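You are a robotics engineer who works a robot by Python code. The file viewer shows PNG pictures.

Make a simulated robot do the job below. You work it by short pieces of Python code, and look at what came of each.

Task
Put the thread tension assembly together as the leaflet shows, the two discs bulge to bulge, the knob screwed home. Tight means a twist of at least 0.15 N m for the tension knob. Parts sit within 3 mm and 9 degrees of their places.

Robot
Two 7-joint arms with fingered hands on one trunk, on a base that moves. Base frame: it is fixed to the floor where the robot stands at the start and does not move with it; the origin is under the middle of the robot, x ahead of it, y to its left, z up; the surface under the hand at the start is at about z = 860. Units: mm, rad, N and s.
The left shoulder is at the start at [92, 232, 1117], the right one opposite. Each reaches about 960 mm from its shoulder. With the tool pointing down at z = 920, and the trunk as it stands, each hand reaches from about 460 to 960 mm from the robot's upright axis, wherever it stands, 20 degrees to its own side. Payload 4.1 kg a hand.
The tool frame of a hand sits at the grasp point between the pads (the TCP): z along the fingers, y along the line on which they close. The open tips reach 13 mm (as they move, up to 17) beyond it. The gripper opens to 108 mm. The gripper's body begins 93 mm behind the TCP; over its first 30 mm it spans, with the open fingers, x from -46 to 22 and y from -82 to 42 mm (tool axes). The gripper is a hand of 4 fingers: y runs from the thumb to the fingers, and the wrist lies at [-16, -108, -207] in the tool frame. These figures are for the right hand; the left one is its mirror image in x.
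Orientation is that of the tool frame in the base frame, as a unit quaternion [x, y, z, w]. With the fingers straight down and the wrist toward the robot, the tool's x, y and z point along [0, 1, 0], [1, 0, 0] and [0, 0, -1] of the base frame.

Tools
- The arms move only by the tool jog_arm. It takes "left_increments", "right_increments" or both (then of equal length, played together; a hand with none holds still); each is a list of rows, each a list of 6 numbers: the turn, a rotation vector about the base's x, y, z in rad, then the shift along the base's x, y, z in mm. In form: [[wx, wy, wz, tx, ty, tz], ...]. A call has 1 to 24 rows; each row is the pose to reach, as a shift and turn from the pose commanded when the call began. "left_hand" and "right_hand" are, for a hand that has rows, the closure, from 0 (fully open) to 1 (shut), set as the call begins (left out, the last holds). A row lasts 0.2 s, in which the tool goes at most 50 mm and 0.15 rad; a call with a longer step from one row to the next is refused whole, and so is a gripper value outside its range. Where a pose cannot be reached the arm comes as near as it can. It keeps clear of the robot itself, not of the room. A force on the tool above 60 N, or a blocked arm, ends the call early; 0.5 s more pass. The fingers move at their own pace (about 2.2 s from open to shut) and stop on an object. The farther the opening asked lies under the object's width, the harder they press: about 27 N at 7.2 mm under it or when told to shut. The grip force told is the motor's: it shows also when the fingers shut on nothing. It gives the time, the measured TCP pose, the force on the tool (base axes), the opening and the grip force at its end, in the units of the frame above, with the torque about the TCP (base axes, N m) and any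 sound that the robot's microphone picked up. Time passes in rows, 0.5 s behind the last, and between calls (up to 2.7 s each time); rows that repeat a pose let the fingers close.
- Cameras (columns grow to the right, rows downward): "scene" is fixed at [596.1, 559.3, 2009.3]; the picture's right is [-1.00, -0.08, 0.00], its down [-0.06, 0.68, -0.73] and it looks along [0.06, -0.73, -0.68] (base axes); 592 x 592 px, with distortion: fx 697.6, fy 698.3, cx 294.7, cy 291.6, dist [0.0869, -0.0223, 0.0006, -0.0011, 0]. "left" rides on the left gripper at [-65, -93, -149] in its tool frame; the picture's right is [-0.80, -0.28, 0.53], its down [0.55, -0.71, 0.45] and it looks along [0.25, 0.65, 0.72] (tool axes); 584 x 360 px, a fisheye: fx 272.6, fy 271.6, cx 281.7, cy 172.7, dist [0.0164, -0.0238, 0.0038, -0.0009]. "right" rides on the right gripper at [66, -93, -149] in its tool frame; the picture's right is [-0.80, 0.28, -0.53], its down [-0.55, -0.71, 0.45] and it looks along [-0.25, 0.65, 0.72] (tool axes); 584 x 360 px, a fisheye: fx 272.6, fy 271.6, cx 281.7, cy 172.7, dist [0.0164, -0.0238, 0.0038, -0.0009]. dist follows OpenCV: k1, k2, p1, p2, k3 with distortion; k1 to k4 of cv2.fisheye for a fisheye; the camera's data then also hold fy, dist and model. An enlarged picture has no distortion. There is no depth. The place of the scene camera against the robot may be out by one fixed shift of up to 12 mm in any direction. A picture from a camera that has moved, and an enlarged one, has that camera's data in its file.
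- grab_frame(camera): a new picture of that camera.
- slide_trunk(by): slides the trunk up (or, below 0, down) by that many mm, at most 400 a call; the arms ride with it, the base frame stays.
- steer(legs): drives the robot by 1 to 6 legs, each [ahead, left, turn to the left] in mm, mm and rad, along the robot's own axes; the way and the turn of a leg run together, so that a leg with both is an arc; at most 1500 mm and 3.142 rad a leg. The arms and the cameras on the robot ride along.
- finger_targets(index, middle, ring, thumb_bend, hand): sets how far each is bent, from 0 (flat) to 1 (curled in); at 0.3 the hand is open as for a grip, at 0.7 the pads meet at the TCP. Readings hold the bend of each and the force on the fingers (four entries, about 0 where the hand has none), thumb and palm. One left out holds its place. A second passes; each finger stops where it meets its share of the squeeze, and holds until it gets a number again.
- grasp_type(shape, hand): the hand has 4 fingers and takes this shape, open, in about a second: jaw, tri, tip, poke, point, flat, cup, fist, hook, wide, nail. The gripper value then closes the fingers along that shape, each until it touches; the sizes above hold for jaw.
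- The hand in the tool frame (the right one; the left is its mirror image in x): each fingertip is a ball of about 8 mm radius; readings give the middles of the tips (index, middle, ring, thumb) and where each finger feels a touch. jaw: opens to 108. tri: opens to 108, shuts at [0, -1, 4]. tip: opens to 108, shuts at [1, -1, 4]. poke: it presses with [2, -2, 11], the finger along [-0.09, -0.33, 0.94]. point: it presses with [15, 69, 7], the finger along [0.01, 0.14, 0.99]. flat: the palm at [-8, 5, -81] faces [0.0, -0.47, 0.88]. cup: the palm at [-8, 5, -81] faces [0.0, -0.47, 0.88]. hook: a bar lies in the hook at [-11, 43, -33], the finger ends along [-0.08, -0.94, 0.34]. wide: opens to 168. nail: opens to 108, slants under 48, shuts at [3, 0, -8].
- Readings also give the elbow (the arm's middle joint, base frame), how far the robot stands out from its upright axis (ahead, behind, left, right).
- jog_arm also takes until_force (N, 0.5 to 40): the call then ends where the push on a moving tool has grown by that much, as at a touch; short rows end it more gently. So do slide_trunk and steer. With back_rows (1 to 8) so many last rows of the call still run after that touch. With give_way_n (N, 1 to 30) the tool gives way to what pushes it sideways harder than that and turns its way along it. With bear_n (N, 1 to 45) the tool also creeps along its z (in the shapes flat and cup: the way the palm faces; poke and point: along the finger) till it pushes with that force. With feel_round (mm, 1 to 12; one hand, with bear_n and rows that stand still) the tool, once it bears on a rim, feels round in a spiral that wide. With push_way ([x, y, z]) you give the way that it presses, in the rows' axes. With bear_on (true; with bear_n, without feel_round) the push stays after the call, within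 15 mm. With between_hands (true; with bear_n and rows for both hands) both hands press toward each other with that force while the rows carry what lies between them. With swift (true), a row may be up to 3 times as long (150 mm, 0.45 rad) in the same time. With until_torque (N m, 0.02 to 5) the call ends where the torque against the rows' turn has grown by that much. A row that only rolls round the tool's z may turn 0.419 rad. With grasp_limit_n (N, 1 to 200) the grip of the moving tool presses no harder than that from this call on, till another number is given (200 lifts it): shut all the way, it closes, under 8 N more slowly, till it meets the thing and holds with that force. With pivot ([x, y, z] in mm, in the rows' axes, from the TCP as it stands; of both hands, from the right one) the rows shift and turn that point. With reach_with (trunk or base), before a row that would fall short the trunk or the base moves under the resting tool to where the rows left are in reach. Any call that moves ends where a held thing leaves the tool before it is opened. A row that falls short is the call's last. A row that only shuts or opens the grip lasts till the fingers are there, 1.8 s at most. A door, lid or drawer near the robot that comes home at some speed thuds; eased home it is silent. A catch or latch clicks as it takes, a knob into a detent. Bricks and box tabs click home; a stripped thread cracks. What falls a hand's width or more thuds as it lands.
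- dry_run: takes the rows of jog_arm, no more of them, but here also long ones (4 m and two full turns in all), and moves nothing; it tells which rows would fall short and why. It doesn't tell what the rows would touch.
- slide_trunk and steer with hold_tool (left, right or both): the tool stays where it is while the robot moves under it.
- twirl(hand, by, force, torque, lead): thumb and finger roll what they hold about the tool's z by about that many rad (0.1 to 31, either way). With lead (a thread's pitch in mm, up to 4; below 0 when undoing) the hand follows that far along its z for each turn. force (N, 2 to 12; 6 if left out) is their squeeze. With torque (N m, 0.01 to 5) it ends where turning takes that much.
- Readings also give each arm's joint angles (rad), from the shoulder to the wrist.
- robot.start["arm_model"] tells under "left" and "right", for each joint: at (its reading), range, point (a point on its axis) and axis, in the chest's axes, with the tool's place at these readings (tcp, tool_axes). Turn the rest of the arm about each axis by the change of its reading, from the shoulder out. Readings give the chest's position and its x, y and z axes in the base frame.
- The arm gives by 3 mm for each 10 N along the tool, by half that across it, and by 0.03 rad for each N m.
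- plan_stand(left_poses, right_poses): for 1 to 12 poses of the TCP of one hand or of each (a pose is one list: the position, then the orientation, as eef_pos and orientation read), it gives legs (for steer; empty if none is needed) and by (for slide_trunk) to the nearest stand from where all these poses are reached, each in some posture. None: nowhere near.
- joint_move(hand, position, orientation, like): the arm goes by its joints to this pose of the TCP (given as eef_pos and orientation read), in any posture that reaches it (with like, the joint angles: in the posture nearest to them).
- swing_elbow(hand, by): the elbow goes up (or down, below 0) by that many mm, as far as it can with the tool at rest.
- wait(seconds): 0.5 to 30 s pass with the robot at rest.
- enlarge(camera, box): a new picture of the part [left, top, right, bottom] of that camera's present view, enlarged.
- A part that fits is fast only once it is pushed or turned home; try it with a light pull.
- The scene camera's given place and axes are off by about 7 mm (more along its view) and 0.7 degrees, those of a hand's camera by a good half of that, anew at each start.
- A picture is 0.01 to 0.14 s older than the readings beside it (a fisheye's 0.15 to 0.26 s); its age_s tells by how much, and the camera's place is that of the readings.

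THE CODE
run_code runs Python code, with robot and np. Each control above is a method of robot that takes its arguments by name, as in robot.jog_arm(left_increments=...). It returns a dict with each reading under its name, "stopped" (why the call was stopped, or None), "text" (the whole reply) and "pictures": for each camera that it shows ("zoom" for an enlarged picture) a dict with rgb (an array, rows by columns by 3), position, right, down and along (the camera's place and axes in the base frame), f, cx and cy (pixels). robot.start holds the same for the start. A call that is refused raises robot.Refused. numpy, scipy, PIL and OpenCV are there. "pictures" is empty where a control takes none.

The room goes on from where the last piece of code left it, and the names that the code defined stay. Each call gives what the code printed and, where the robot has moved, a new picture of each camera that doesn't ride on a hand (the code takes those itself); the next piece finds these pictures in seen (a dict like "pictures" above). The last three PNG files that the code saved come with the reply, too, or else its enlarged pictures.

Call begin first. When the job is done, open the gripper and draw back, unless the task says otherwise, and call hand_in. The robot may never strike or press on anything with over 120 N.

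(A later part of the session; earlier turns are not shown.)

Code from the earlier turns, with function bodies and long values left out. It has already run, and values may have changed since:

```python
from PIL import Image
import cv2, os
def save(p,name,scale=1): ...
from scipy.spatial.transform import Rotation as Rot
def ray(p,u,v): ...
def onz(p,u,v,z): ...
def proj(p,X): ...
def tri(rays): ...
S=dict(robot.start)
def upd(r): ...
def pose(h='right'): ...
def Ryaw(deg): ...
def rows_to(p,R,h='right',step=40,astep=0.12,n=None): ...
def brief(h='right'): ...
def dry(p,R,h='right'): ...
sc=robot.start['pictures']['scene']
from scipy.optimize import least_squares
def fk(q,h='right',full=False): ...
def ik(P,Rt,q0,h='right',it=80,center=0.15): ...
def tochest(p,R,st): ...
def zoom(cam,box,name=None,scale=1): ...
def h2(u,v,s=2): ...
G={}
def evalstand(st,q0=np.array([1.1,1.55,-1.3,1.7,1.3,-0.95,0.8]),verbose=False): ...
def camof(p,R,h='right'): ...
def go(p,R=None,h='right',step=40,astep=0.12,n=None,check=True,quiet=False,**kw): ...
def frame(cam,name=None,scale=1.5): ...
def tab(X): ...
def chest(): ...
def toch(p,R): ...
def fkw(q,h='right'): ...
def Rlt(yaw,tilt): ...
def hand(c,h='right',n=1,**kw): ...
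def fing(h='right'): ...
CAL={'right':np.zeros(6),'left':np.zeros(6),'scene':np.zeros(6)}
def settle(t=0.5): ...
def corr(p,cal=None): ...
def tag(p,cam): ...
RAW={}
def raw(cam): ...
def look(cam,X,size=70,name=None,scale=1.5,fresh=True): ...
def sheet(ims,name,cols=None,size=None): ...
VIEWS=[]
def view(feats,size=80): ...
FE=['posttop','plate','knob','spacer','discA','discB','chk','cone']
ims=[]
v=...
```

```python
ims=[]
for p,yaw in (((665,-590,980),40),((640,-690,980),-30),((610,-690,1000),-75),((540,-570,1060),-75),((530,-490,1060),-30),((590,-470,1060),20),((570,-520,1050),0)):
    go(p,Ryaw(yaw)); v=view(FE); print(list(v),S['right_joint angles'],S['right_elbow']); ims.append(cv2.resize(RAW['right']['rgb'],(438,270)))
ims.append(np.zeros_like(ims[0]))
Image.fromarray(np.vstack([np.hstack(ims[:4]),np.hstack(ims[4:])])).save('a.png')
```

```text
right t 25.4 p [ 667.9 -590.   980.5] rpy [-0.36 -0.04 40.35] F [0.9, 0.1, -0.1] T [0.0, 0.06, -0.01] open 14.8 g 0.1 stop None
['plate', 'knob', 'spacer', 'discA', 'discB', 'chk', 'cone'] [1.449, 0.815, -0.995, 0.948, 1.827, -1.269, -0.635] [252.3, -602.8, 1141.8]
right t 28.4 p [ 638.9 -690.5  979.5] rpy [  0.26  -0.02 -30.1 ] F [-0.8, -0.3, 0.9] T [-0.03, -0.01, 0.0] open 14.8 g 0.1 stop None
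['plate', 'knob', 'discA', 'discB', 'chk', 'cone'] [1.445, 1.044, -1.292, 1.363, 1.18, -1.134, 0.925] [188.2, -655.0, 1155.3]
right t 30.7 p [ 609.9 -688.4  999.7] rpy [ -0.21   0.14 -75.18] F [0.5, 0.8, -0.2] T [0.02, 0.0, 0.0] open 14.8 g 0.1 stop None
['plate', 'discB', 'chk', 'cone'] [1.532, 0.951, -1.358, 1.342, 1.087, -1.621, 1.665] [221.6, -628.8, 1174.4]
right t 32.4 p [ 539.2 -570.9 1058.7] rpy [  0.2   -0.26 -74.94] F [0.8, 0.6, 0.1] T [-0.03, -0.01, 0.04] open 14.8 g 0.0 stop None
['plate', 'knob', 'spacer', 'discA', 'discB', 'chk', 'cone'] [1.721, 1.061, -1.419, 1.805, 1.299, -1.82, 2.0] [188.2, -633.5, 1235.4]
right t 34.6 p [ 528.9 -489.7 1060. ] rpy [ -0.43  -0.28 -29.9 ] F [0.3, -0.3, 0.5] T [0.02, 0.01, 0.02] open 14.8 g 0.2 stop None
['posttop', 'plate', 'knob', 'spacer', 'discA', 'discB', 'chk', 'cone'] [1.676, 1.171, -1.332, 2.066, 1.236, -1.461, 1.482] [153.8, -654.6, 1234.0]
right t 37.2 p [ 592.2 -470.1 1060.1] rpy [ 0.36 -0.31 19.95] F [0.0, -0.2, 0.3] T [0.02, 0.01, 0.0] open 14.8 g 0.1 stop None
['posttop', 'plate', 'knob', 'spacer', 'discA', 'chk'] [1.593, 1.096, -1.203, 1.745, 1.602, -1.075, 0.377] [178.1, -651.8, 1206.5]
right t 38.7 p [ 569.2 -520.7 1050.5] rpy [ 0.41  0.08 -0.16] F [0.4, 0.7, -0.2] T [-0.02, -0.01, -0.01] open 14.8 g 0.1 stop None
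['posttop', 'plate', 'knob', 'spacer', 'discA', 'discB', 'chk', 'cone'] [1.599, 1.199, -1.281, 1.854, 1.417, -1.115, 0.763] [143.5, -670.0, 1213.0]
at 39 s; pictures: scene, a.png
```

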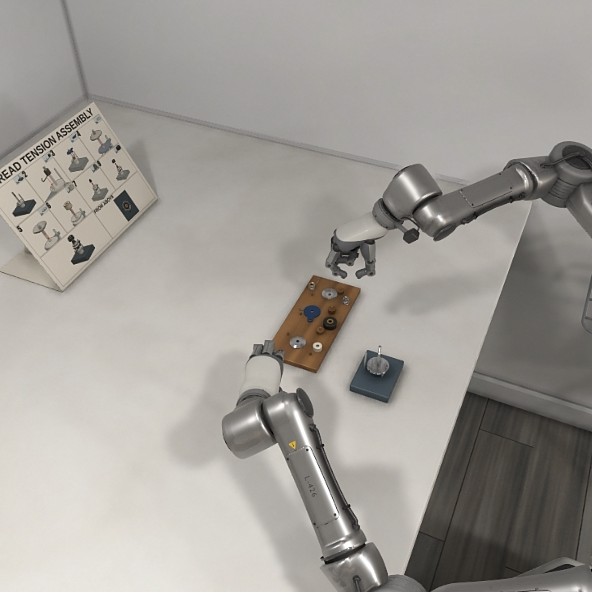

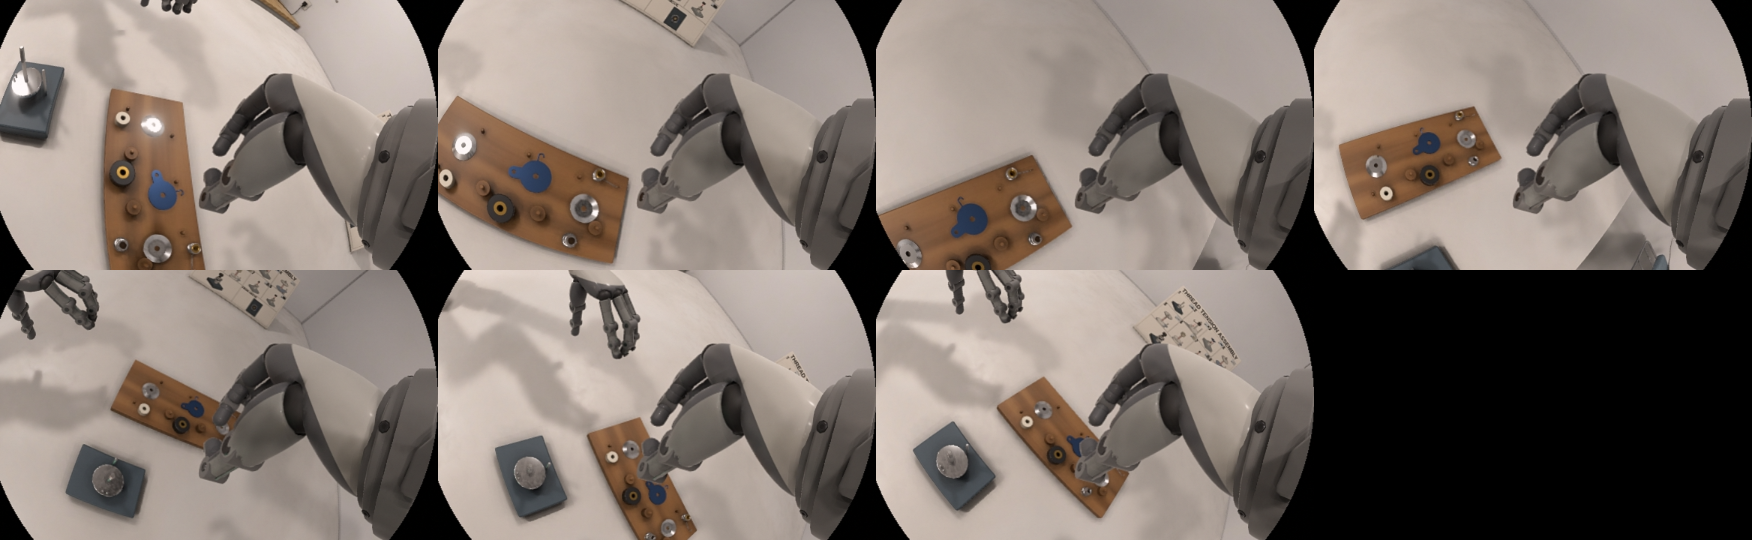

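```python
from scipy import ndimage as ndi
def ortho(p,C,size=50,res=0.1):
    p=corr(p) if 'cam' in p else p
    n=int(size/res); g=(np.arange(n)-(n-1)/2)*res
    X,Y=np.meshgrid(C[0]+g,C[1]-g)      # right=+x, up=+y
    uv=proj(p,np.stack([X.ravel(),Y.ravel(),np.full(X.size,C[2])],1)).astype(np.float32)
    return cv2.remap(np.asarray(p['rgb']).astype(np.uint8),uv[:,0].reshape(n,n),uv[:,1].reshape(n,n),cv2.INTER_CUBIC)
def fitcirc(p,C,r,search=5,res=0.1,tol=0.5,angs=None,fixr=False):
    size=2*(r+search+2); im=ortho(p,C,size,res).astype(np.float32); n=im.shape[0]
    im=cv2.GaussianBlur(im,(0,0),1.2)
    th=np.radians(np.arange(0,360,4) if angs is None else np.array(angs,float))
    cs,sn=np.cos(th),np.sin(th)
    def samp(x,y): 
        u=(x/res+(n-1)/2).astype(np.float32); v=((n-1)/2-y/res).astype(np.float32)
        return cv2.remap(im,u,v,cv2.INTER_LINEAR)
    g=np.arange(-search,search+.01,0.2); cx,cy=[a.ravel()[:,None] for a in np.meshgrid(g,g)]
    D=np.linalg.norm(samp(cx+(r+.25)*cs,cy+(r+.25)*sn)-samp(cx+(r-.25)*cs,cy+(r-.25)*sn),axis=2)
    k=np.argmax(np.sqrt(D).mean(1)); c=np.array([cx[k,0],cy[k,0]]); rr=r
    for it in range(2):
        t=np.arange(-tol,tol+.001,0.025)[None,:]
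        Rr=rr+t
        D=np.linalg.norm(samp(c[0]+(Rr+.1)*cs[:,None],c[1]+(Rr+.1)*sn[:,None])-samp(c[0]+(Rr-.1)*cs[:,None],c[1]+(Rr-.1)*sn[:,None]),axis=2)
        j=D.argmax(1); w=D.max(1); ok=(j>0)&(j<t.size-1)&(w>0.25*np.median(w))
        P=c+np.stack([cs,sn],1)*(rr+t[0,j])[:,None]; P=P[ok]
        f=least_squares(lambda x:np.hypot(*(P-x[:2]).T)-(r if fixr else x[2]),[*c,rr],loss='cauchy',f_scale=0.06); c=f.x[:2]; rr=r if fixr else f.x[2]
    e=np.abs(f.fun); X=np.array([C[0]+c[0],C[1]+c[1],C[2]])
    return dict(X=X,r=rr,q=(e<0.12).sum()/len(th),uv=proj(corr(p),X)[0],p=p)
def drawc(p,X,r,size=None,res=None,extra=()):
    size=size or 2*r+14; res=res or size/400; im=ortho(p,X,size,res).copy(); n=im.shape[0]
    for a in range(0,360,10):
        cv2.circle(im,(int(round(((n-1)/2+r/res*np.cos(np.radians(a)))*16)),int(round(((n-1)/2+r/res*np.sin(np.radians(a)))*16))),16,(255,0,0),-1,cv2.LINE_AA,4)
    cv2.drawMarker(im,(n//2,n//2),(0,255,0),cv2.MARKER_CROSS,12)
    return im
ims=[]
for n in FE:
    v=VIEWS[0].get(n) or VIEWS[-1][n]; im=ortho(v,G[n],50,0.1).copy()
    for k in range(0,500,50): cv2.line(im,(k,245),(k,255),(255,0,0))
    ims.append(im)
sheet(ims,'a.png',4,500)
```

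```text
at 39 s; pictures: a.png
```

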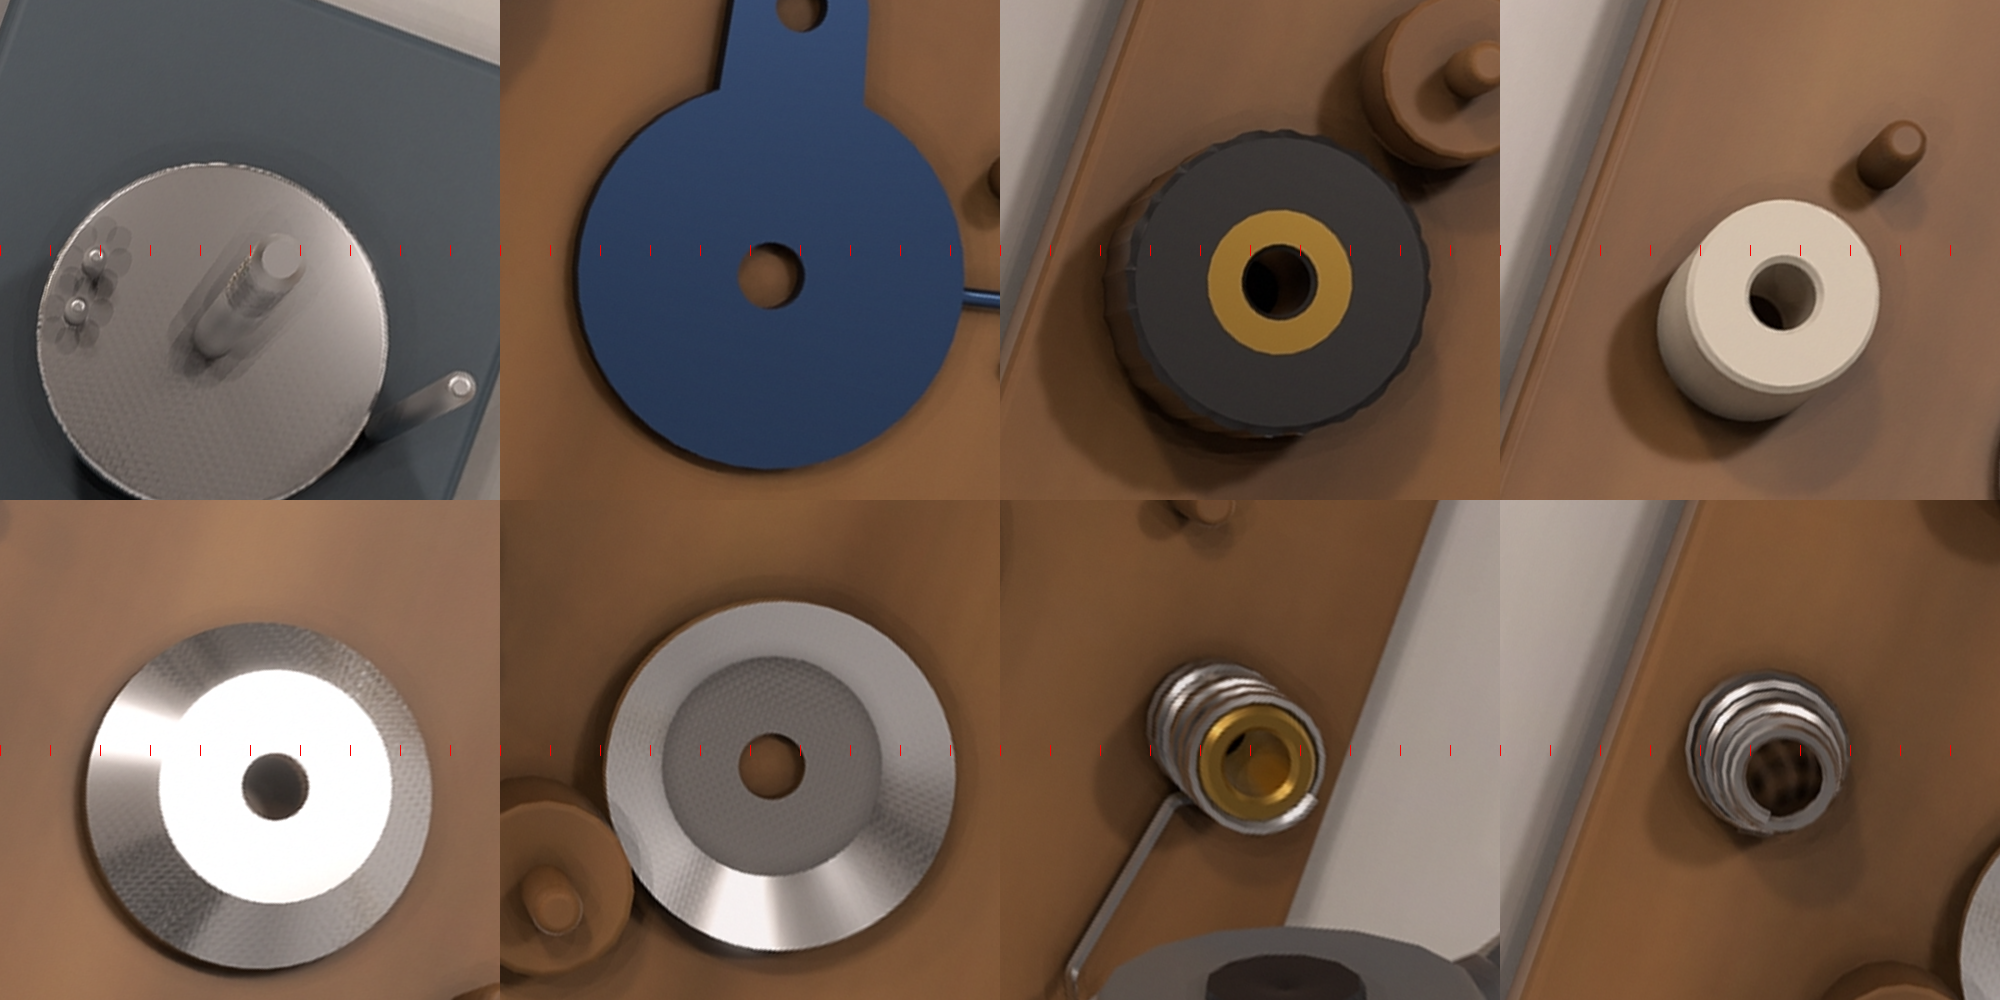

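```python
RAD=dict(knob=7.2,plate=3.3,discA=3.3,discB=3.3,spacer=3.4,posttop=2.05,chk=5.5)
OBS=[];ims=[]
for i,v in enumerate(VIEWS):
    for n in RAD:
        if n in v:
            try: f=fitcirc(v[n],G[n],RAD[n],search=6)
            except Exception as e: print('fail',i,n); continue
            f['n']=n; f['i']=i; OBS.append(f); im=drawc(v[n],f['X'],f['r'],size=24); cv2.putText(im,f'{len(OBS)-1} {n} q{f["q"]:.2f}',(5,30),0,1,(0,255,255),2); ims.append(im)
sheet(ims,'a.png',9,220)
for n in RAD: print(n,[(f['i'],f['X'][:2].round(1).tolist(),round(f['r'],2)) for f in OBS if f['n']==n])
```

```text
knob [(0, [612.1, -551.1], np.float64(7.2)), (1, [612.4, -549.1], np.float64(7.16)), (2, [610.5, -552.3], np.float64(7.18)), (4, [608.4, -553.0], np.float64(7.24)), (5, [608.8, -544.7], np.float64(7.18)), (6, [609.1, -543.5], np.float64(7.16)), (7, [609.1, -546.4], np.float64(7.19))]
plate [(0, [653.7, -591.5], np.float64(3.33)), (1, [653.7, -589.3], np.float64(3.32)), (2, [653.6, -595.4], np.float64(3.33)), (3, [653.2, -594.7], np.float64(3.39)), (4, [650.4, -594.2], np.float64(3.35)), (5, [650.6, -585.7], np.float64(3.33)), (6, [650.7, -584.3], np.float64(3.32)), (7, [656.5, -584.0], np.float64(3.18))]
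discA [(0, [680.1, -495.8], np.float64(3.35)), (1, [680.1, -494.2], np.float64(3.05)), (2, [672.0, -487.6], np.float64(3.18)), (4, [676.7, -498.2], np.float64(3.39)), (5, [677.3, -490.9], np.float64(3.35)), (6, [677.1, -489.2], np.float64(3.34)), (7, [677.4, -491.9], np.float64(3.36))]
discB [(0, [616.0, -648.2], np.float64(3.34)), (1, [616.3, -646.0], np.float64(3.32)), (2, [616.6, -651.8], np.float64(3.33)), (3, [607.6, -642.6], np.float64(3.04)), (4, [612.8, -650.6], np.float64(3.35)), (5, [612.6, -641.1], np.float64(3.29)), (7, [612.4, -650.6], np.float64(3.61))]
spacer [(0, [636.5, -480.6], np.float64(3.36)), (1, [636.6, -479.1], np.float64(3.33)), (4, [632.9, -482.5], np.float64(3.37)), (5, [633.5, -474.9], np.float64(3.36)), (6, [633.6, -473.6], np.float64(3.35)), (7, [633.7, -476.2], np.float64(3.35))]
posttop [(5, [508.6, -411.0], np.float64(2.25)), (6, [509.8, -409.7], np.float64(2.19)), (7, [509.2, -412.7], np.float64(1.91))]
chk [(0, [658.2, -669.7], np.float64(5.92)), (1, [658.2, -667.3], np.float64(5.92)), (2, [658.4, -673.0], np.float64(5.86)), (3, [656.2, -671.9], np.float64(5.65)), (4, [655.7, -673.0], np.float64(5.47)), (5, [657.5, -662.6], np.float64(5.62)), (6, [654.7, -662.0], np.float64(5.84)), (7, [657.1, -669.5], np.float64(5.65))]
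at 39 s; pictures: a.png
```

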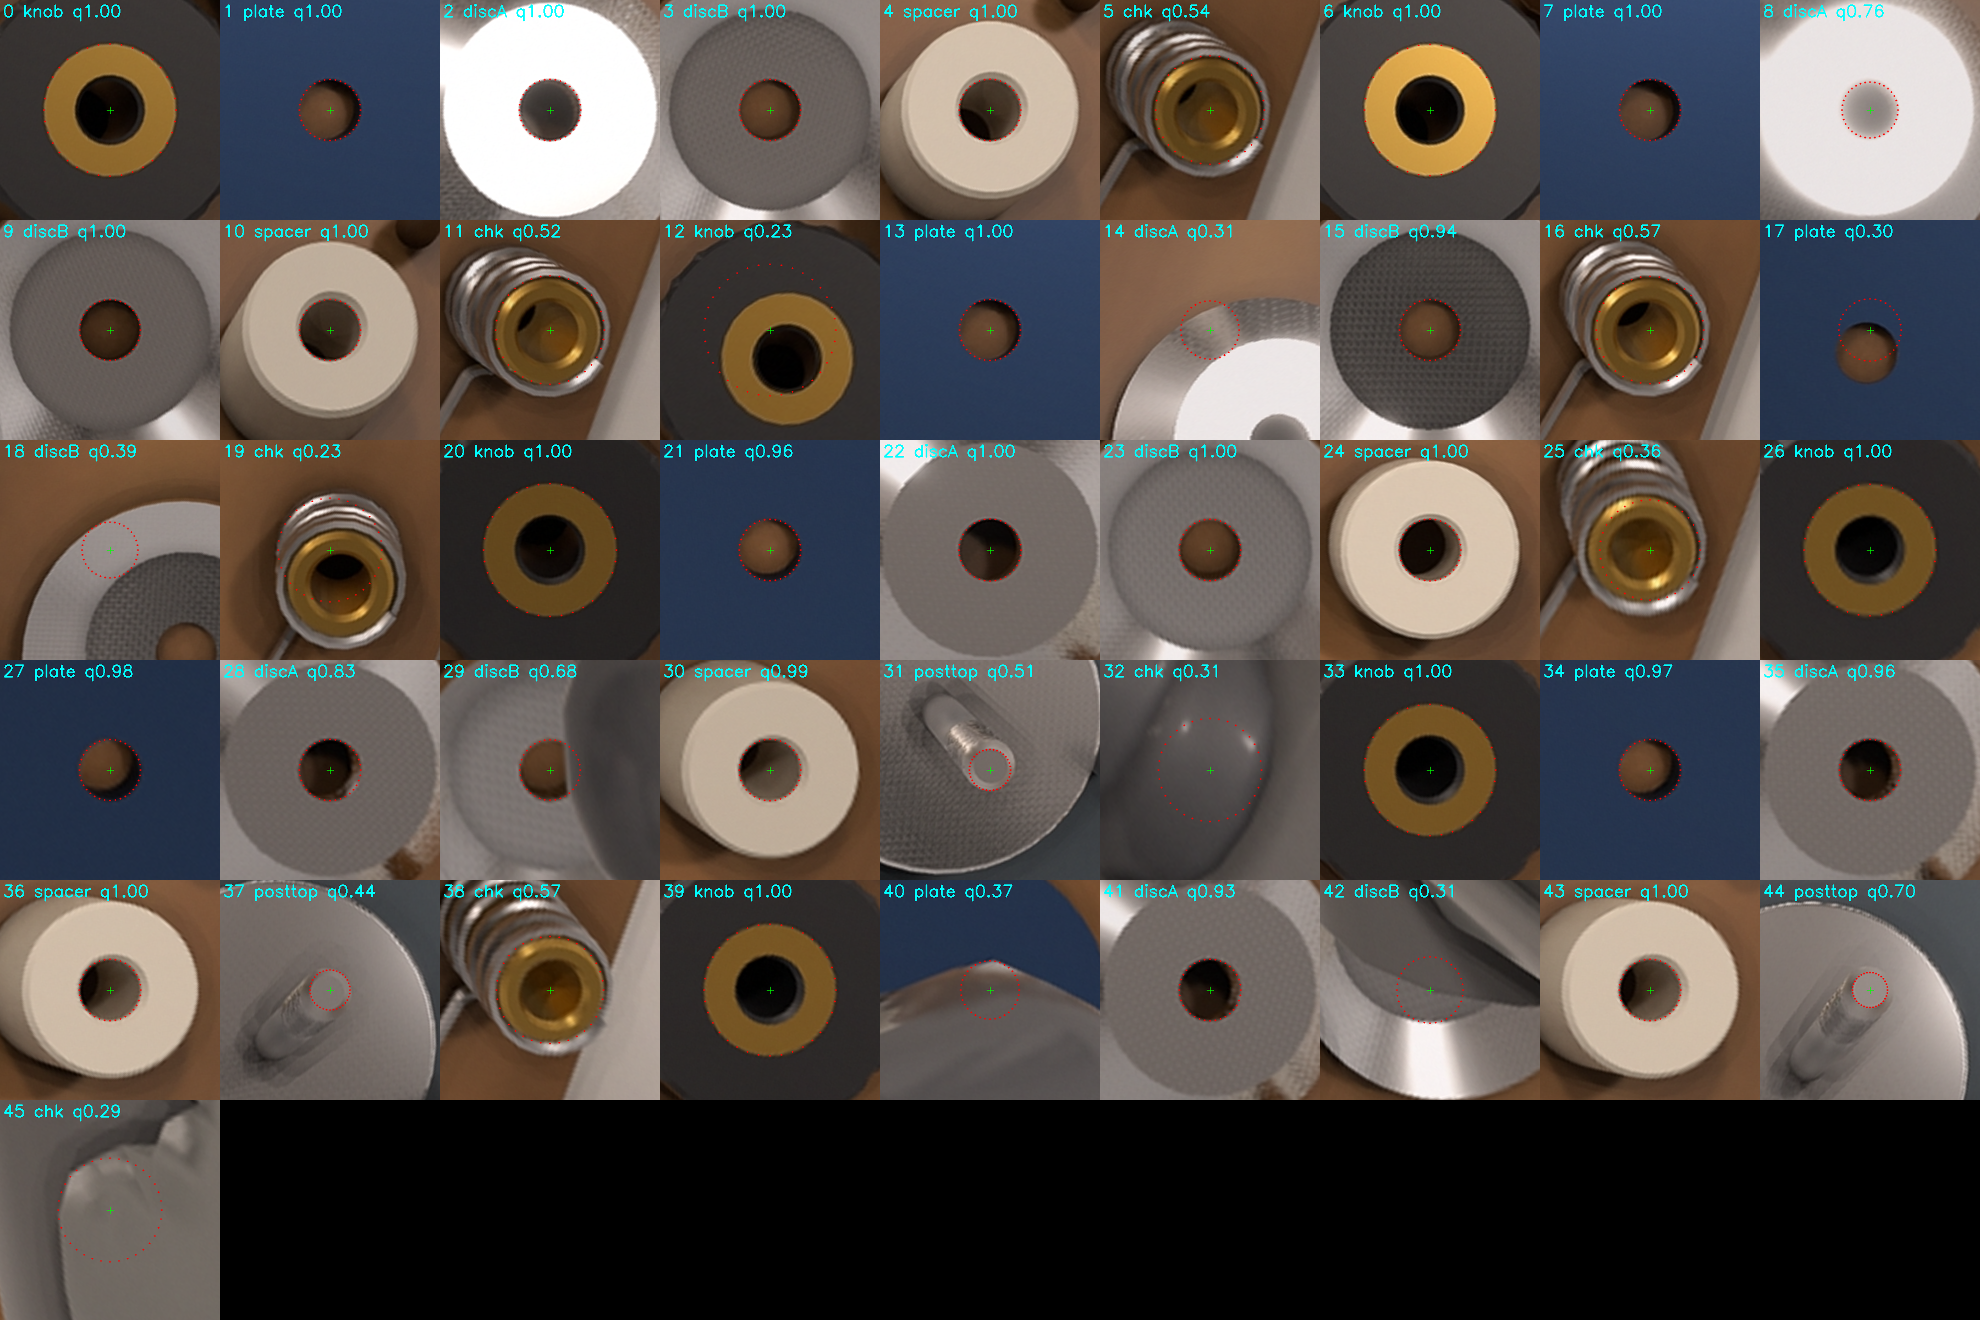

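```python
def bundle(obs,cams,names,prior=(3,0.006),verbose=True,fixed=()):
    free=[n for n in names if n not in fixed]
    x0=np.r_[np.concatenate([CAL[c] for c in cams]) if cams else [],np.concatenate([G[n] for n in free]) if free else []]
    def res(x,full=False):
        cal={c:x[6*i:6*i+6] for i,c in enumerate(cams)}; k=6*len(cams)
        Xs={n:G[n] for n in names}; Xs.update({n:x[k+3*i:k+3*i+3] for i,n in enumerate(free)})
        out=[]
        for f in obs:
            p=corr(f['p'],cal.get(f['p']['cam'])); o,d=ray(p,*f['uv']); e=Xs[f['n']]-o; out.append(e-d*(e@d))
        if full: return cal,Xs,np.array(out)
        pr=[np.r_[cal[c][:3]/prior[0],cal[c][3:]/prior[1]]*0.15*(0.4 if c=='scene' else 1) for c in cams]
        return np.r_[np.ravel(out),np.ravel(pr)]
    s=least_squares(res,x0,loss='soft_l1',f_scale=0.3,x_scale='jac'); cal,Xs,e=res(s.x,True)
    if verbose:
        for c in cams: print(c,cal[c][:3],np.degrees(cal[c][3:]))
        for n in names: print(n,Xs[n])
        print('res',[(f['i'],f['n'],round(float(np.linalg.norm(x)),2)) for f,x in zip(obs,e)])
    return cal,Xs
good=[f for k,f in enumerate(OBS) if (f['q']>0.75 or k in(5,11,16,38,31,37,44))]
cal,Xs=bundle(good,['right'],list(RAD))
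```

```text
right [ 5.83 -7.67  2.34] [-0.38 -0.92  0.08]
knob [ 608.91 -549.32  886.03]
plate [ 651.58 -591.3   874.61]
discA [ 678.67 -492.62  876.73]
discB [ 612.55 -649.62  877.42]
spacer [ 634.11 -476.4   882.02]
posttop [ 505.48 -408.22  958.34]
chk [ 656.51 -672.32  884.86]
res [(0, 'knob', 0.41), (0, 'plate', 0.33), (0, 'discA', 0.29), (0, 'discB', 0.4), (0, 'spacer', 0.22), (0, 'chk', 0.24), (1, 'knob', 0.33), (1, 'plate', 0.46), (1, 'discA', 0.8), (1, 'discB', 0.51), (1, 'spacer', 0.48), (1, 'chk', 0.48), (2, 'plate', 0.2), (2, 'discB', 0.57), (2, 'chk', 0.54), (4, 'knob', 1.27), (4, 'plate', 1.05), (4, 'discA', 1.33), (4, 'discB', 0.24), (4, 'spacer', 1.33), (5, 'knob', 1.27), (5, 'plate', 1.27), (5, 'discA', 1.28), (5, 'spacer', 1.28), (5, 'posttop', 0.62), (6, 'knob', 0.04), (6, 'plate', 0.08), (6, 'discA', 0.06), (6, 'spacer', 0.02), (6, 'posttop', 0.1), (6, 'chk', 0.58), (7, 'knob', 0.21), (7, 'discA', 0.16), (7, 'spacer', 0.16), (7, 'posttop', 0.24)]
at 39 s; pictures: none, as the robot has not moved
```

```python
CAL['right']=cal['right']; G0=dict(G); G.update(Xs)
for n in G0:
    if n not in Xs: G[n]=G0[n]+(np.array([-0.6,3.6,-16.5]) if n in('postbase','guidetop','pinL','pinR','c1','c2','c3') else np.array([0,-2,-11]))
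r=upd(robot.swing_elbow(hand='left',by=90)); print(r['text'][:200],S['left_elbow'])
R=Rlt(-88,46); p=np.array([650,-160,1010.])-R.apply([-65,-93,-149]); print(p)
go(p,R,'left'); print(S['left_elbow'],S['left_joint angles'])
r=upd(robot.grasp_type(shape='tip',hand='right')); hand(0.87,n=10); fing()
go((505.5,-408,1030),Ryaw(-40)); go((505.5,-408,990),Ryaw(-40)); settle()
frame('left','a.png',2); look('left',(505,-408,1005),150,'b.png',1.7); frame('right','c.png',2); fing()
```

```text
time: 40.4
left_eef_pos: [713.0, -301.1, 960.5]
left_orientation: [0.966, 0.0, -0.001, 0.257]
left_force: [0.4, 0.8, 0.4]
left_torque: [-0.01, -0.03, 0.02]
left_opening: 107.8
left_gripper_force: 0.2
 [512.1, 167.6, 1068.0]
[ 720.96 -329.41  973.39]
left t 41.5 p [ 721.3 -328.8  972.7] rpy [ -0.36 -46.15 -87.98] F [-0.4, -0.1, -0.1] T [-0.01, 0.0, 0.04] open 107.8 g 0.0 stop None
[500.5, 156.2, 1009.9] [1.105, 0.695, -0.728, 1.375, 2.096, -0.62, -0.852]
open 12.7 g 0.1 tips [[1.1, 15.0, 4.0], [-9.2, -4.3, -51.0], [-27.1, -8.4, -59.4], [-0.5, -16.2, 4.7]] bend [0.65, 0.93, 0.95, 0.65] ff [0.0, 0.0, 0.0, 0.0, 0.0, 0.0]
right t 48.0 p [ 505.6 -407.  1028.2] rpy [ -0.04  -0.36 -40.05] F [-0.4, -0.4, 0.2] T [-0.01, 0.03, -0.01] open 12.7 g 0.0 stop None
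right t 48.6 p [ 508.  -408.8  991.2] rpy [ -0.12   0.56 -39.95] F [-0.1, -0.3, 0.3] T [0.0, 0.04, -0.01] open 12.7 g 0.0 stop None
open 12.7 g 0.1 tips [[1.1, 15.0, 4.0], [-9.2, -4.3, -51.0], [-27.1, -8.4, -59.4], [-0.5, -16.2, 4.7]] bend [0.65, 0.93, 0.95, 0.65] ff [0.0, 0.1, 0.1, 0.0, 0.0, 0.0]
at 49 s; pictures: scene, a.png, b.png, c.png
```

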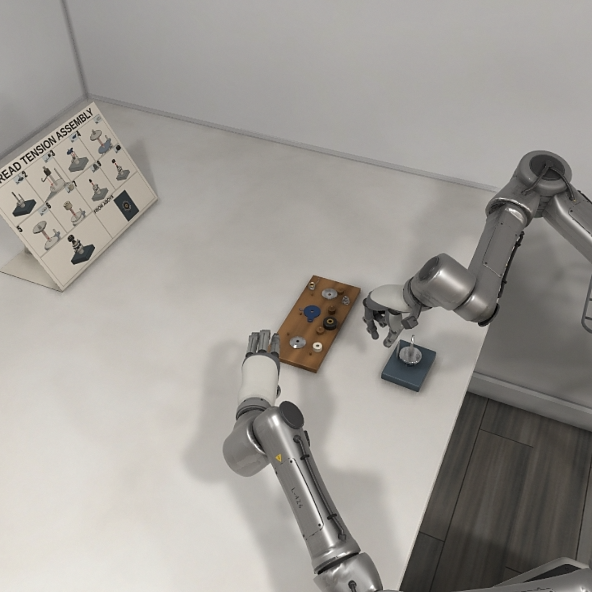

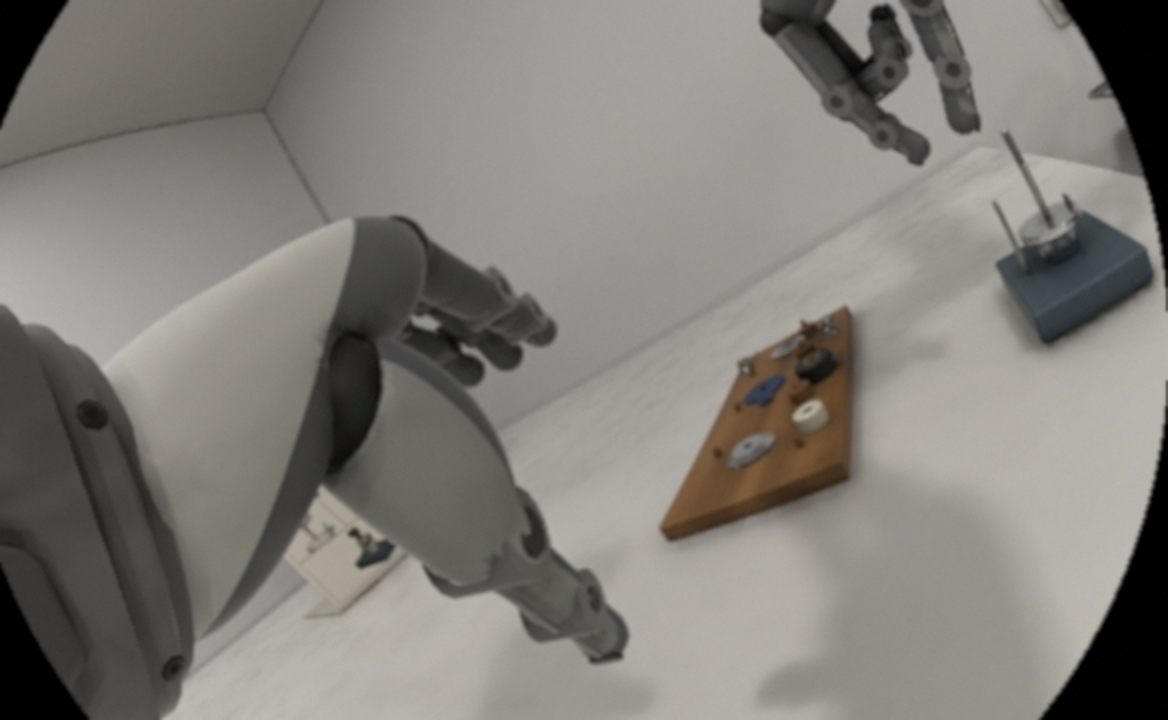

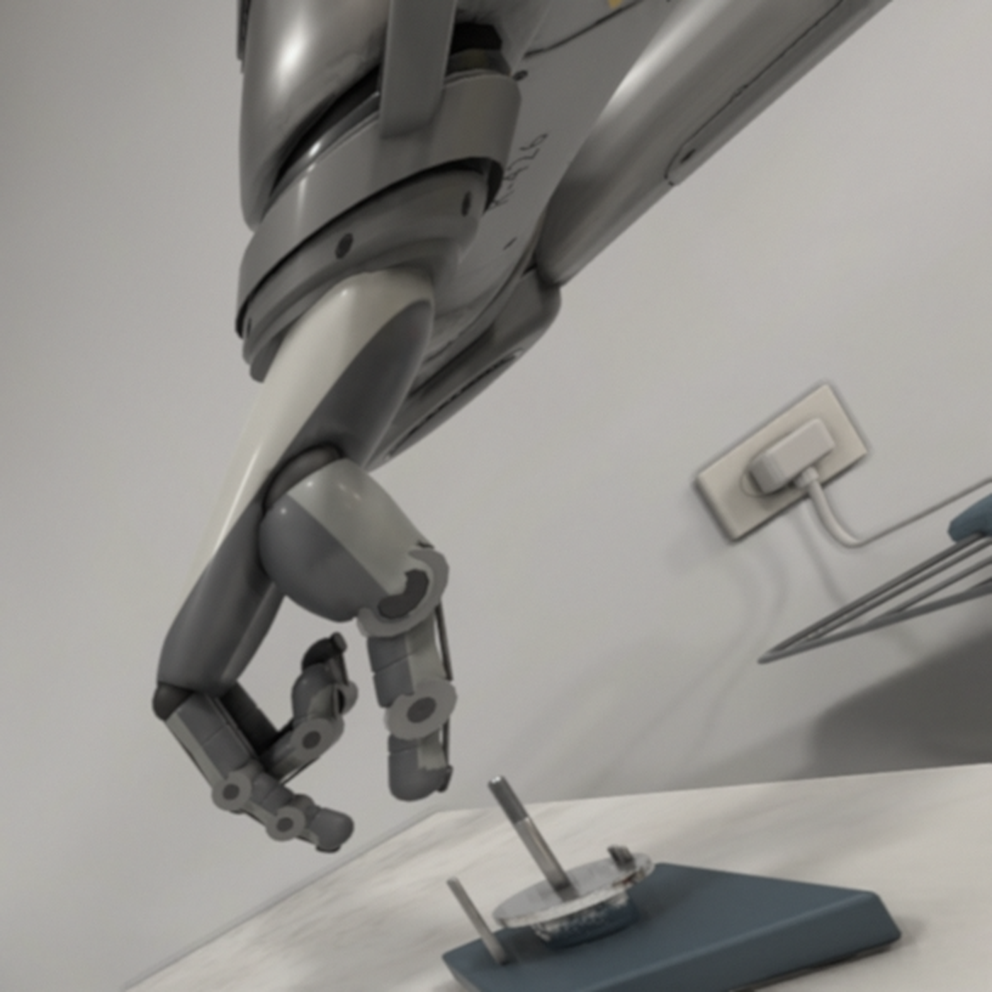

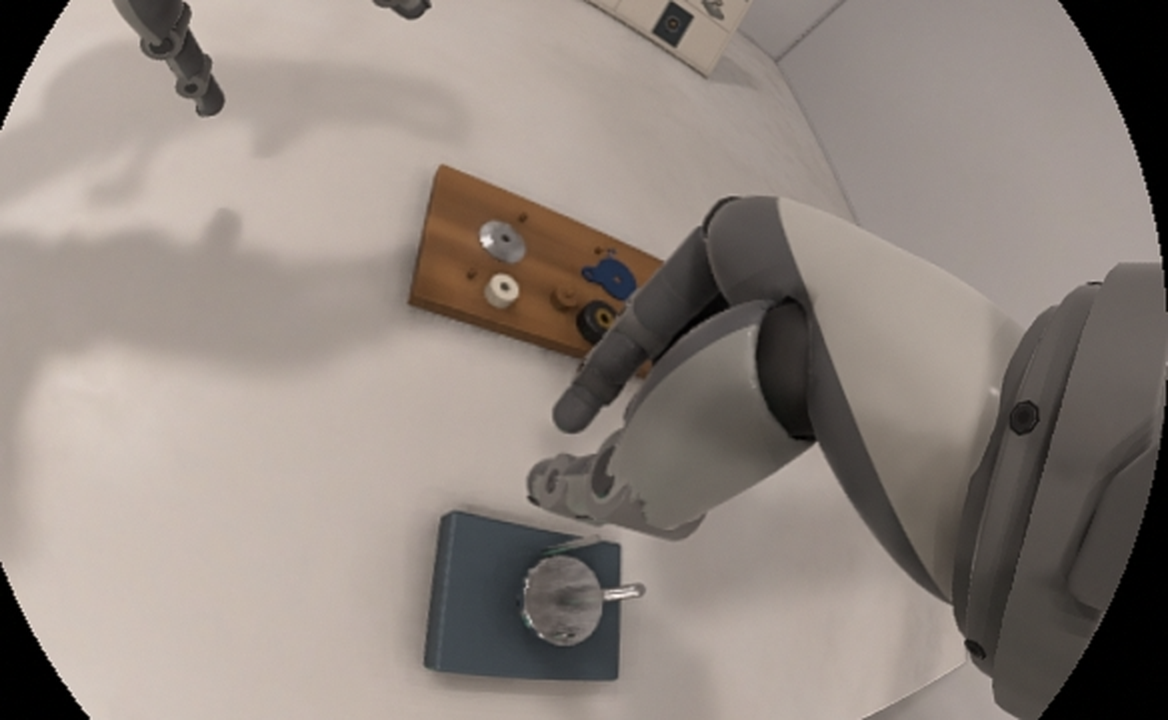

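```python
print(S['text'])
s1=seen['scene']
print(onz(sc,379.5,347,958),onz(s1,411.5,336,958))
settle(2.0); print({k:v for k,v in S.items() if 'sound' in k})
zs=zoom('scene',[340,290,460,410],'a.png',1.5)
zr=zoom('right',[200,220,340,360],'b.png',1.5)
zl=zoom('left',[480,55,584,159],'c.png',1.5)
```

```text
time: 49.1
left_eef_pos: [719.8, -329.5, 973.3]
left_orientation: [0.92, 0.015, 0.004, 0.392]
left_force: [-0.8, -0.4, -0.4]
left_mean force: [-0.4, -0.24, -0.29]
left_torque: [0.01, -0.03, -0.02]
left_opening: 107.8
left_gripper_force: 0.2
left_shape: jaw
left_bend: [0.3, 0.3, 0.3, 0.3]
left_finger forces: [0.0, 0.0, 0.0, 0.1, 0.0, 0.0]
left_fingertips: [[-8.9, 61.1, 3.8], [10.1, 61.8, 4.2], [28.5, 62.2, -0.5], [7.6, -60.7, 1.6]]
left_joint angles: [1.107, 0.695, -0.728, 1.375, 2.096, -0.62, -0.85]
left_elbow: [500.5, 156.2, 1009.9]
right_eef_pos: [507.7, -408.6, 991.6]
right_orientation: [0.906, 0.423, -0.003, -0.005]
right_force: [-0.2, -0.6, -0.3]
right_mean force: [0.2, 0.06, 0.38]
right_torque: [0.0, -0.01, -0.01]
right_opening: 12.7
right_gripper_force: 0.1
right_shape: tip
right_bend: [0.65, 0.93, 0.95, 0.65]
right_finger forces: [0.0, 0.1, 0.1, 0.0, 0.0, 0.0]
right_fingertips: [[1.1, 15.0, 4.0], [-9.2, -4.3, -51.0], [-27.1, -8.4, -59.4], [-0.5, -16.2, 4.7]]
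right_joint angles: [1.669, 1.009, -1.419, 2.213, 1.169, -1.616, 1.927]
right_elbow: [206.7, -629.8, 1218.0]
trunk travel left (down, up): [-602.0, 338.0]
robot x, y, heading: [-31.2, -84.7, -0.33]
stands out: [840.0, 289.0, 484.0, 510.0]
chest position: [-22.8, -86.4, 1093.4]
chest axes: [[0.9453, -0.3261, -0.005], [0.3261, 0.9453, 0.0], [0.0047, -0.0016, 1.0]]
[ 504.57 -423.53  958.  ] [ 438.41 -460.25  958.  ]
{}
at 51 s; pictures: scene, a.png, b.png, c.png
```

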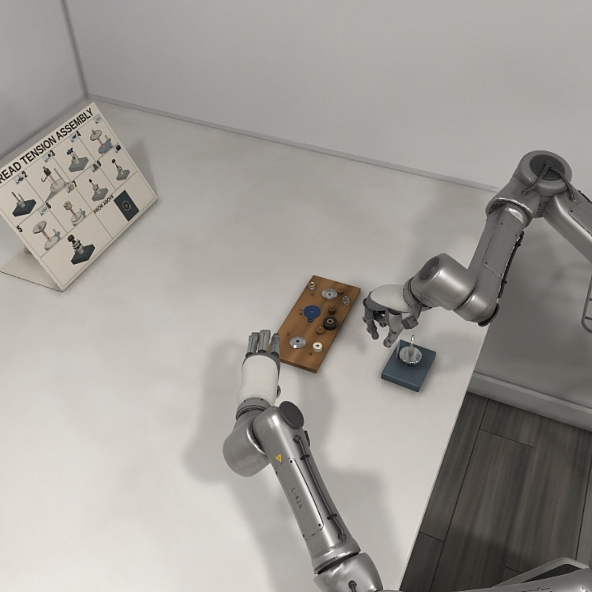

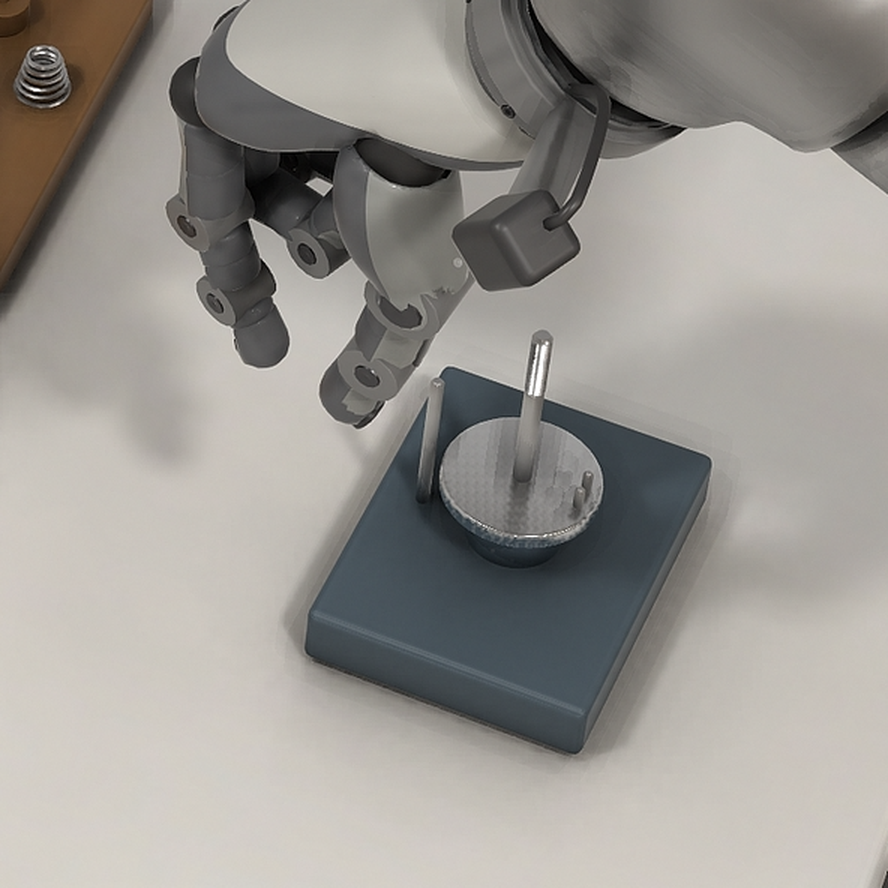

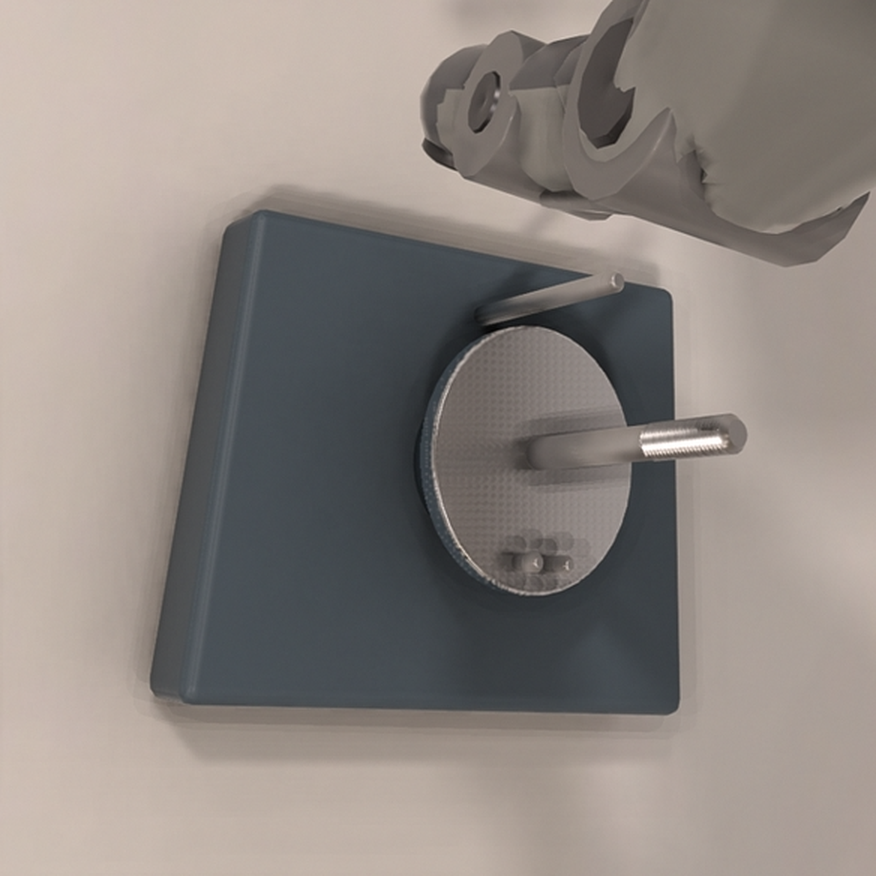

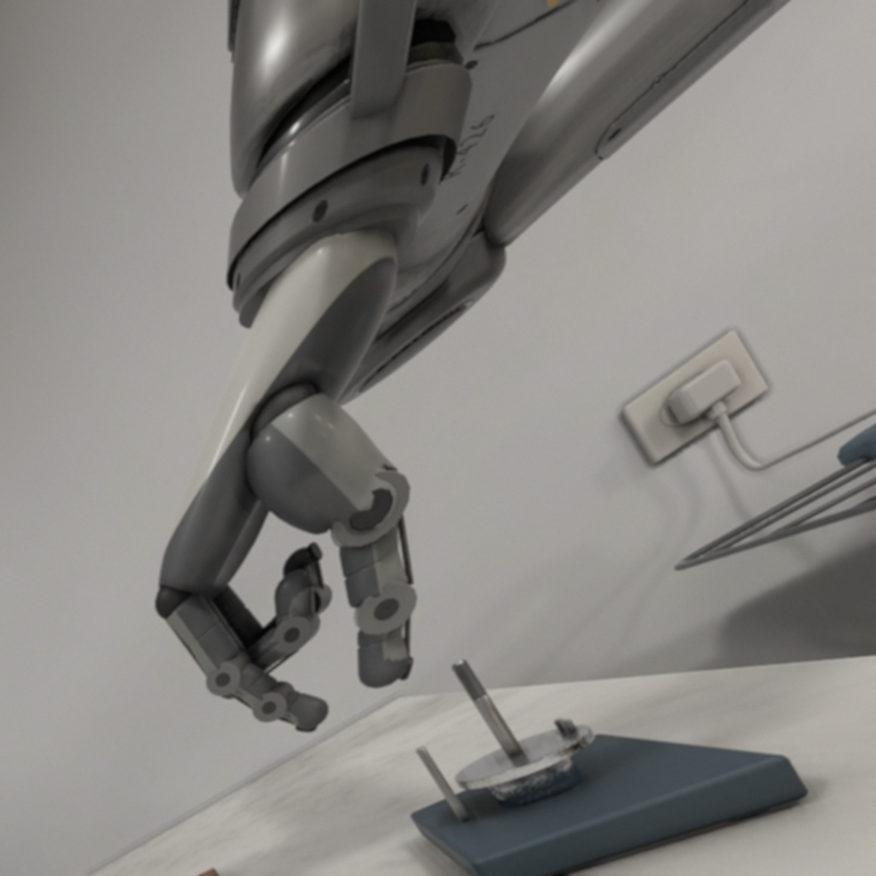

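```python
zr=tag(zr,'right'); zl=tag(zl,'left')
def s15(u,v): return ((u+.5)/1.5-.5,(v+.5)/1.5-.5)
X,res=tri([ray(corr(zr),*s15(736,437)),ray(corr(zl),*s15(459,663))]); print(X,res, onz(corr(zr),*s15(736,437),958.3))
def Rg(yaw,lean=0): return Ryaw(yaw)*Rot.from_rotvec([0,np.radians(lean),0])
PT=(440,-445)
tasks2=[((652,-591,875),47,0),((652,-591,990),47,0),((657,-672,885),5,12),((*PT,985),-74,12),((*PT,912),-74,12),((*PT,985),-56,0),((*PT,915),-56,0),((*PT,960),-20,0),((*PT,960),20,0),((*PT,960),-60,12),((*PT,960),40,0)]
def ev(st,verbose=False):
    out=[]
    for p,yaw,lean in tasks2:
        P,Rt=tochest(p,Rg(yaw,lean),st); q=np.array([1.6,1.1,-1.4,1.9,1.3,-1.3,0.8]); q[6]=np.clip(0.6-(yaw-st[2])*0.025,-2,2.5)
        q,e,mg=ik(P,Rt,q,it=50); out.append(mg if e<2e-3 else -e*10)
        if verbose: print(p,yaw,lean,q,round(mg,2))
    return np.array(out)
ev((-23,-86,-19,1093),True)
for st in ((-23,-86,-19,1093),(-61,-73,-19,1093),(-99,-60,-19,1093),(-23,-86,-30,1093),(-23,-86,-19,1020),(-23,-86,-19,1180)): print(st,ev(st))
```

```text
[ 438.79 -448.03  960.31] [np.float64(3.0289316708131238), np.float64(3.0289316708130603)] [ 436.36 -447.09  958.3 ]
(652, -591, 875) 47 0 [ 1.29  0.77 -0.94  0.93  1.81 -1.24 -0.83] 0.77
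(652, -591, 990) 47 0 [ 1.46  0.81 -0.96  0.88  1.88 -1.37 -0.78] 0.64
(657, -672, 885) 5 12 [ 1.26  0.86 -0.97  0.92  1.68 -1.05 -0.14] 0.89
(440, -445, 985) -74 12 [ 1.92  1.12 -1.76  2.42  1.28 -1.6   2.7 ] 0.09
(440, -445, 912) -74 12 [ 1.68  1.07 -1.72  2.43  1.08 -1.66  2.77] 0.08
(440, -445, 985) -56 0 [ 1.93  1.12 -1.76  2.38  1.29 -1.55  2.28] 0.13
(440, -445, 915) -56 0 [ 1.74  1.07 -1.76  2.39  1.11 -1.57  2.36] 0.12
(440, -445, 960) -20 0 [ 1.5   1.28 -1.41  2.44  1.   -1.35  1.62] 0.07
(440, -445, 960) 20 0 [ 1.27  1.37 -1.13  2.35  1.29 -0.98  0.71] 0.17
(440, -445, 960) -60 12 [ 1.69  1.19 -1.62  2.47  1.06 -1.57  2.46] 0.04
(440, -445, 960) 40 0 [ 1.28  1.37 -1.09  2.24  1.63 -0.92  0.16] 0.27
(-23, -86, -19, 1093) [0.77 0.64 0.89 0.09 0.08 0.13 0.12 0.07 0.17 0.04 0.27]
(-61, -73, -19, 1093) [-0.35 -0.44 -0.42  0.22  0.21  0.26  0.25  0.2   0.3   0.17  0.41]
(-99, -60, -19, 1093) [-1.54 -1.62 -1.66  0.35  0.35  0.4   0.39  0.33  0.44  0.3   0.56]
(-23, -86, -30, 1093) [-0.44 -0.53 -0.48  0.24  0.24  0.29  0.28  0.22  0.32  0.19  0.43]
(-23, -86, -19, 1020) [0.69 0.53 0.87 0.14 0.09 0.19 0.14 0.11 0.21 0.07 0.33]
(-23, -86, -19, 1180) [0.8  0.74 0.79 0.09 0.14 0.13 0.17 0.1  0.18 0.07 0.27]
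at 51 s; pictures: none, as the robot has not moved
```

```python
for n in('posttop','postbase','guidetop','pinL','pinR'): G[n]=G[n]+np.array([436.4-505.5,-447.1+408.2,0])
def tipsw(h='right'):
    p,R=pose(h); return p+R.apply(np.array(S[h+'_fingertips']))
def upright(p,X,size=60,n=600,up=(0,0,1.)):
    # re-render picture p as a camera aimed at X with world up; returns picture dict
    c=corr(p) if 'cam' in p else p
    a=np.array(X,float)-c['position']; d=np.linalg.norm(a); a/=d
    r=np.cross(a,up); r/=np.linalg.norm(r); dn=np.cross(a,r); f=n*d/size
    g=(np.arange(n)-(n-1)/2)/f; U,V=np.meshgrid(g,g)
    P=c['position']+d*(a+U.reshape(-1,1)*r+V.reshape(-1,1)*dn)
    uv=proj(c,P).astype(np.float32)
    im=cv2.remap(np.asarray(p['rgb']).astype(np.uint8),uv[:,0].reshape(n,n),uv[:,1].reshape(n,n),cv2.INTER_CUBIC)
    return dict(rgb=im,position=c['position'],along=a,right=r,down=dn,f=f,cx=(n-1)/2,cy=(n-1)/2,src=p)
def dots(im,uv,col=(255,0,0),r=1):
    for u,v in np.atleast_2d(uv):
        if abs(u)<1e4 and abs(v)<1e4: cv2.circle(im,(int(round(u*16)),int(round(v*16))),int(r*16),col,-1,cv2.LINE_AA,4)
def sphere(q,X,r,col=(255,0,0)):
    a=X-q['position']; a=a/np.linalg.norm(a); e1=np.cross(a,[0.3,0.2,1]); e1/=np.linalg.norm(e1); e2=np.cross(a,e1)
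    t=np.radians(np.arange(0,360,10))[:,None]; dots(q['rgb'],proj(q,X+r*(np.cos(t)*e1+np.sin(t)*e2)),col)
def ring(q,X,r,col=(0,255,0),nrm=(0,0,1.),step=10):
    a=np.array(nrm,float); e1=np.cross(a,[0,1,0.01]); e1/=np.linalg.norm(e1); e2=np.cross(a,e1)
    t=np.radians(np.arange(0,360,step))[:,None]; dots(q['rgb'],proj(q,np.array(X)+r*(np.cos(t)*e1+np.sin(t)*e2)),col)
settle(); T=tipsw(); mid=(T[0]+T[3])/2; ims=[]
for cam in('right','left','scene'):
    z=look(cam,mid,80); q=upright(z,mid,70); 
    for k in(0,1,3): sphere(q,T[k],8)
    ims.append(q)
sheet(ims,'a.png',3,600)
```

```text
at 52 s; pictures: scene, a.png
```

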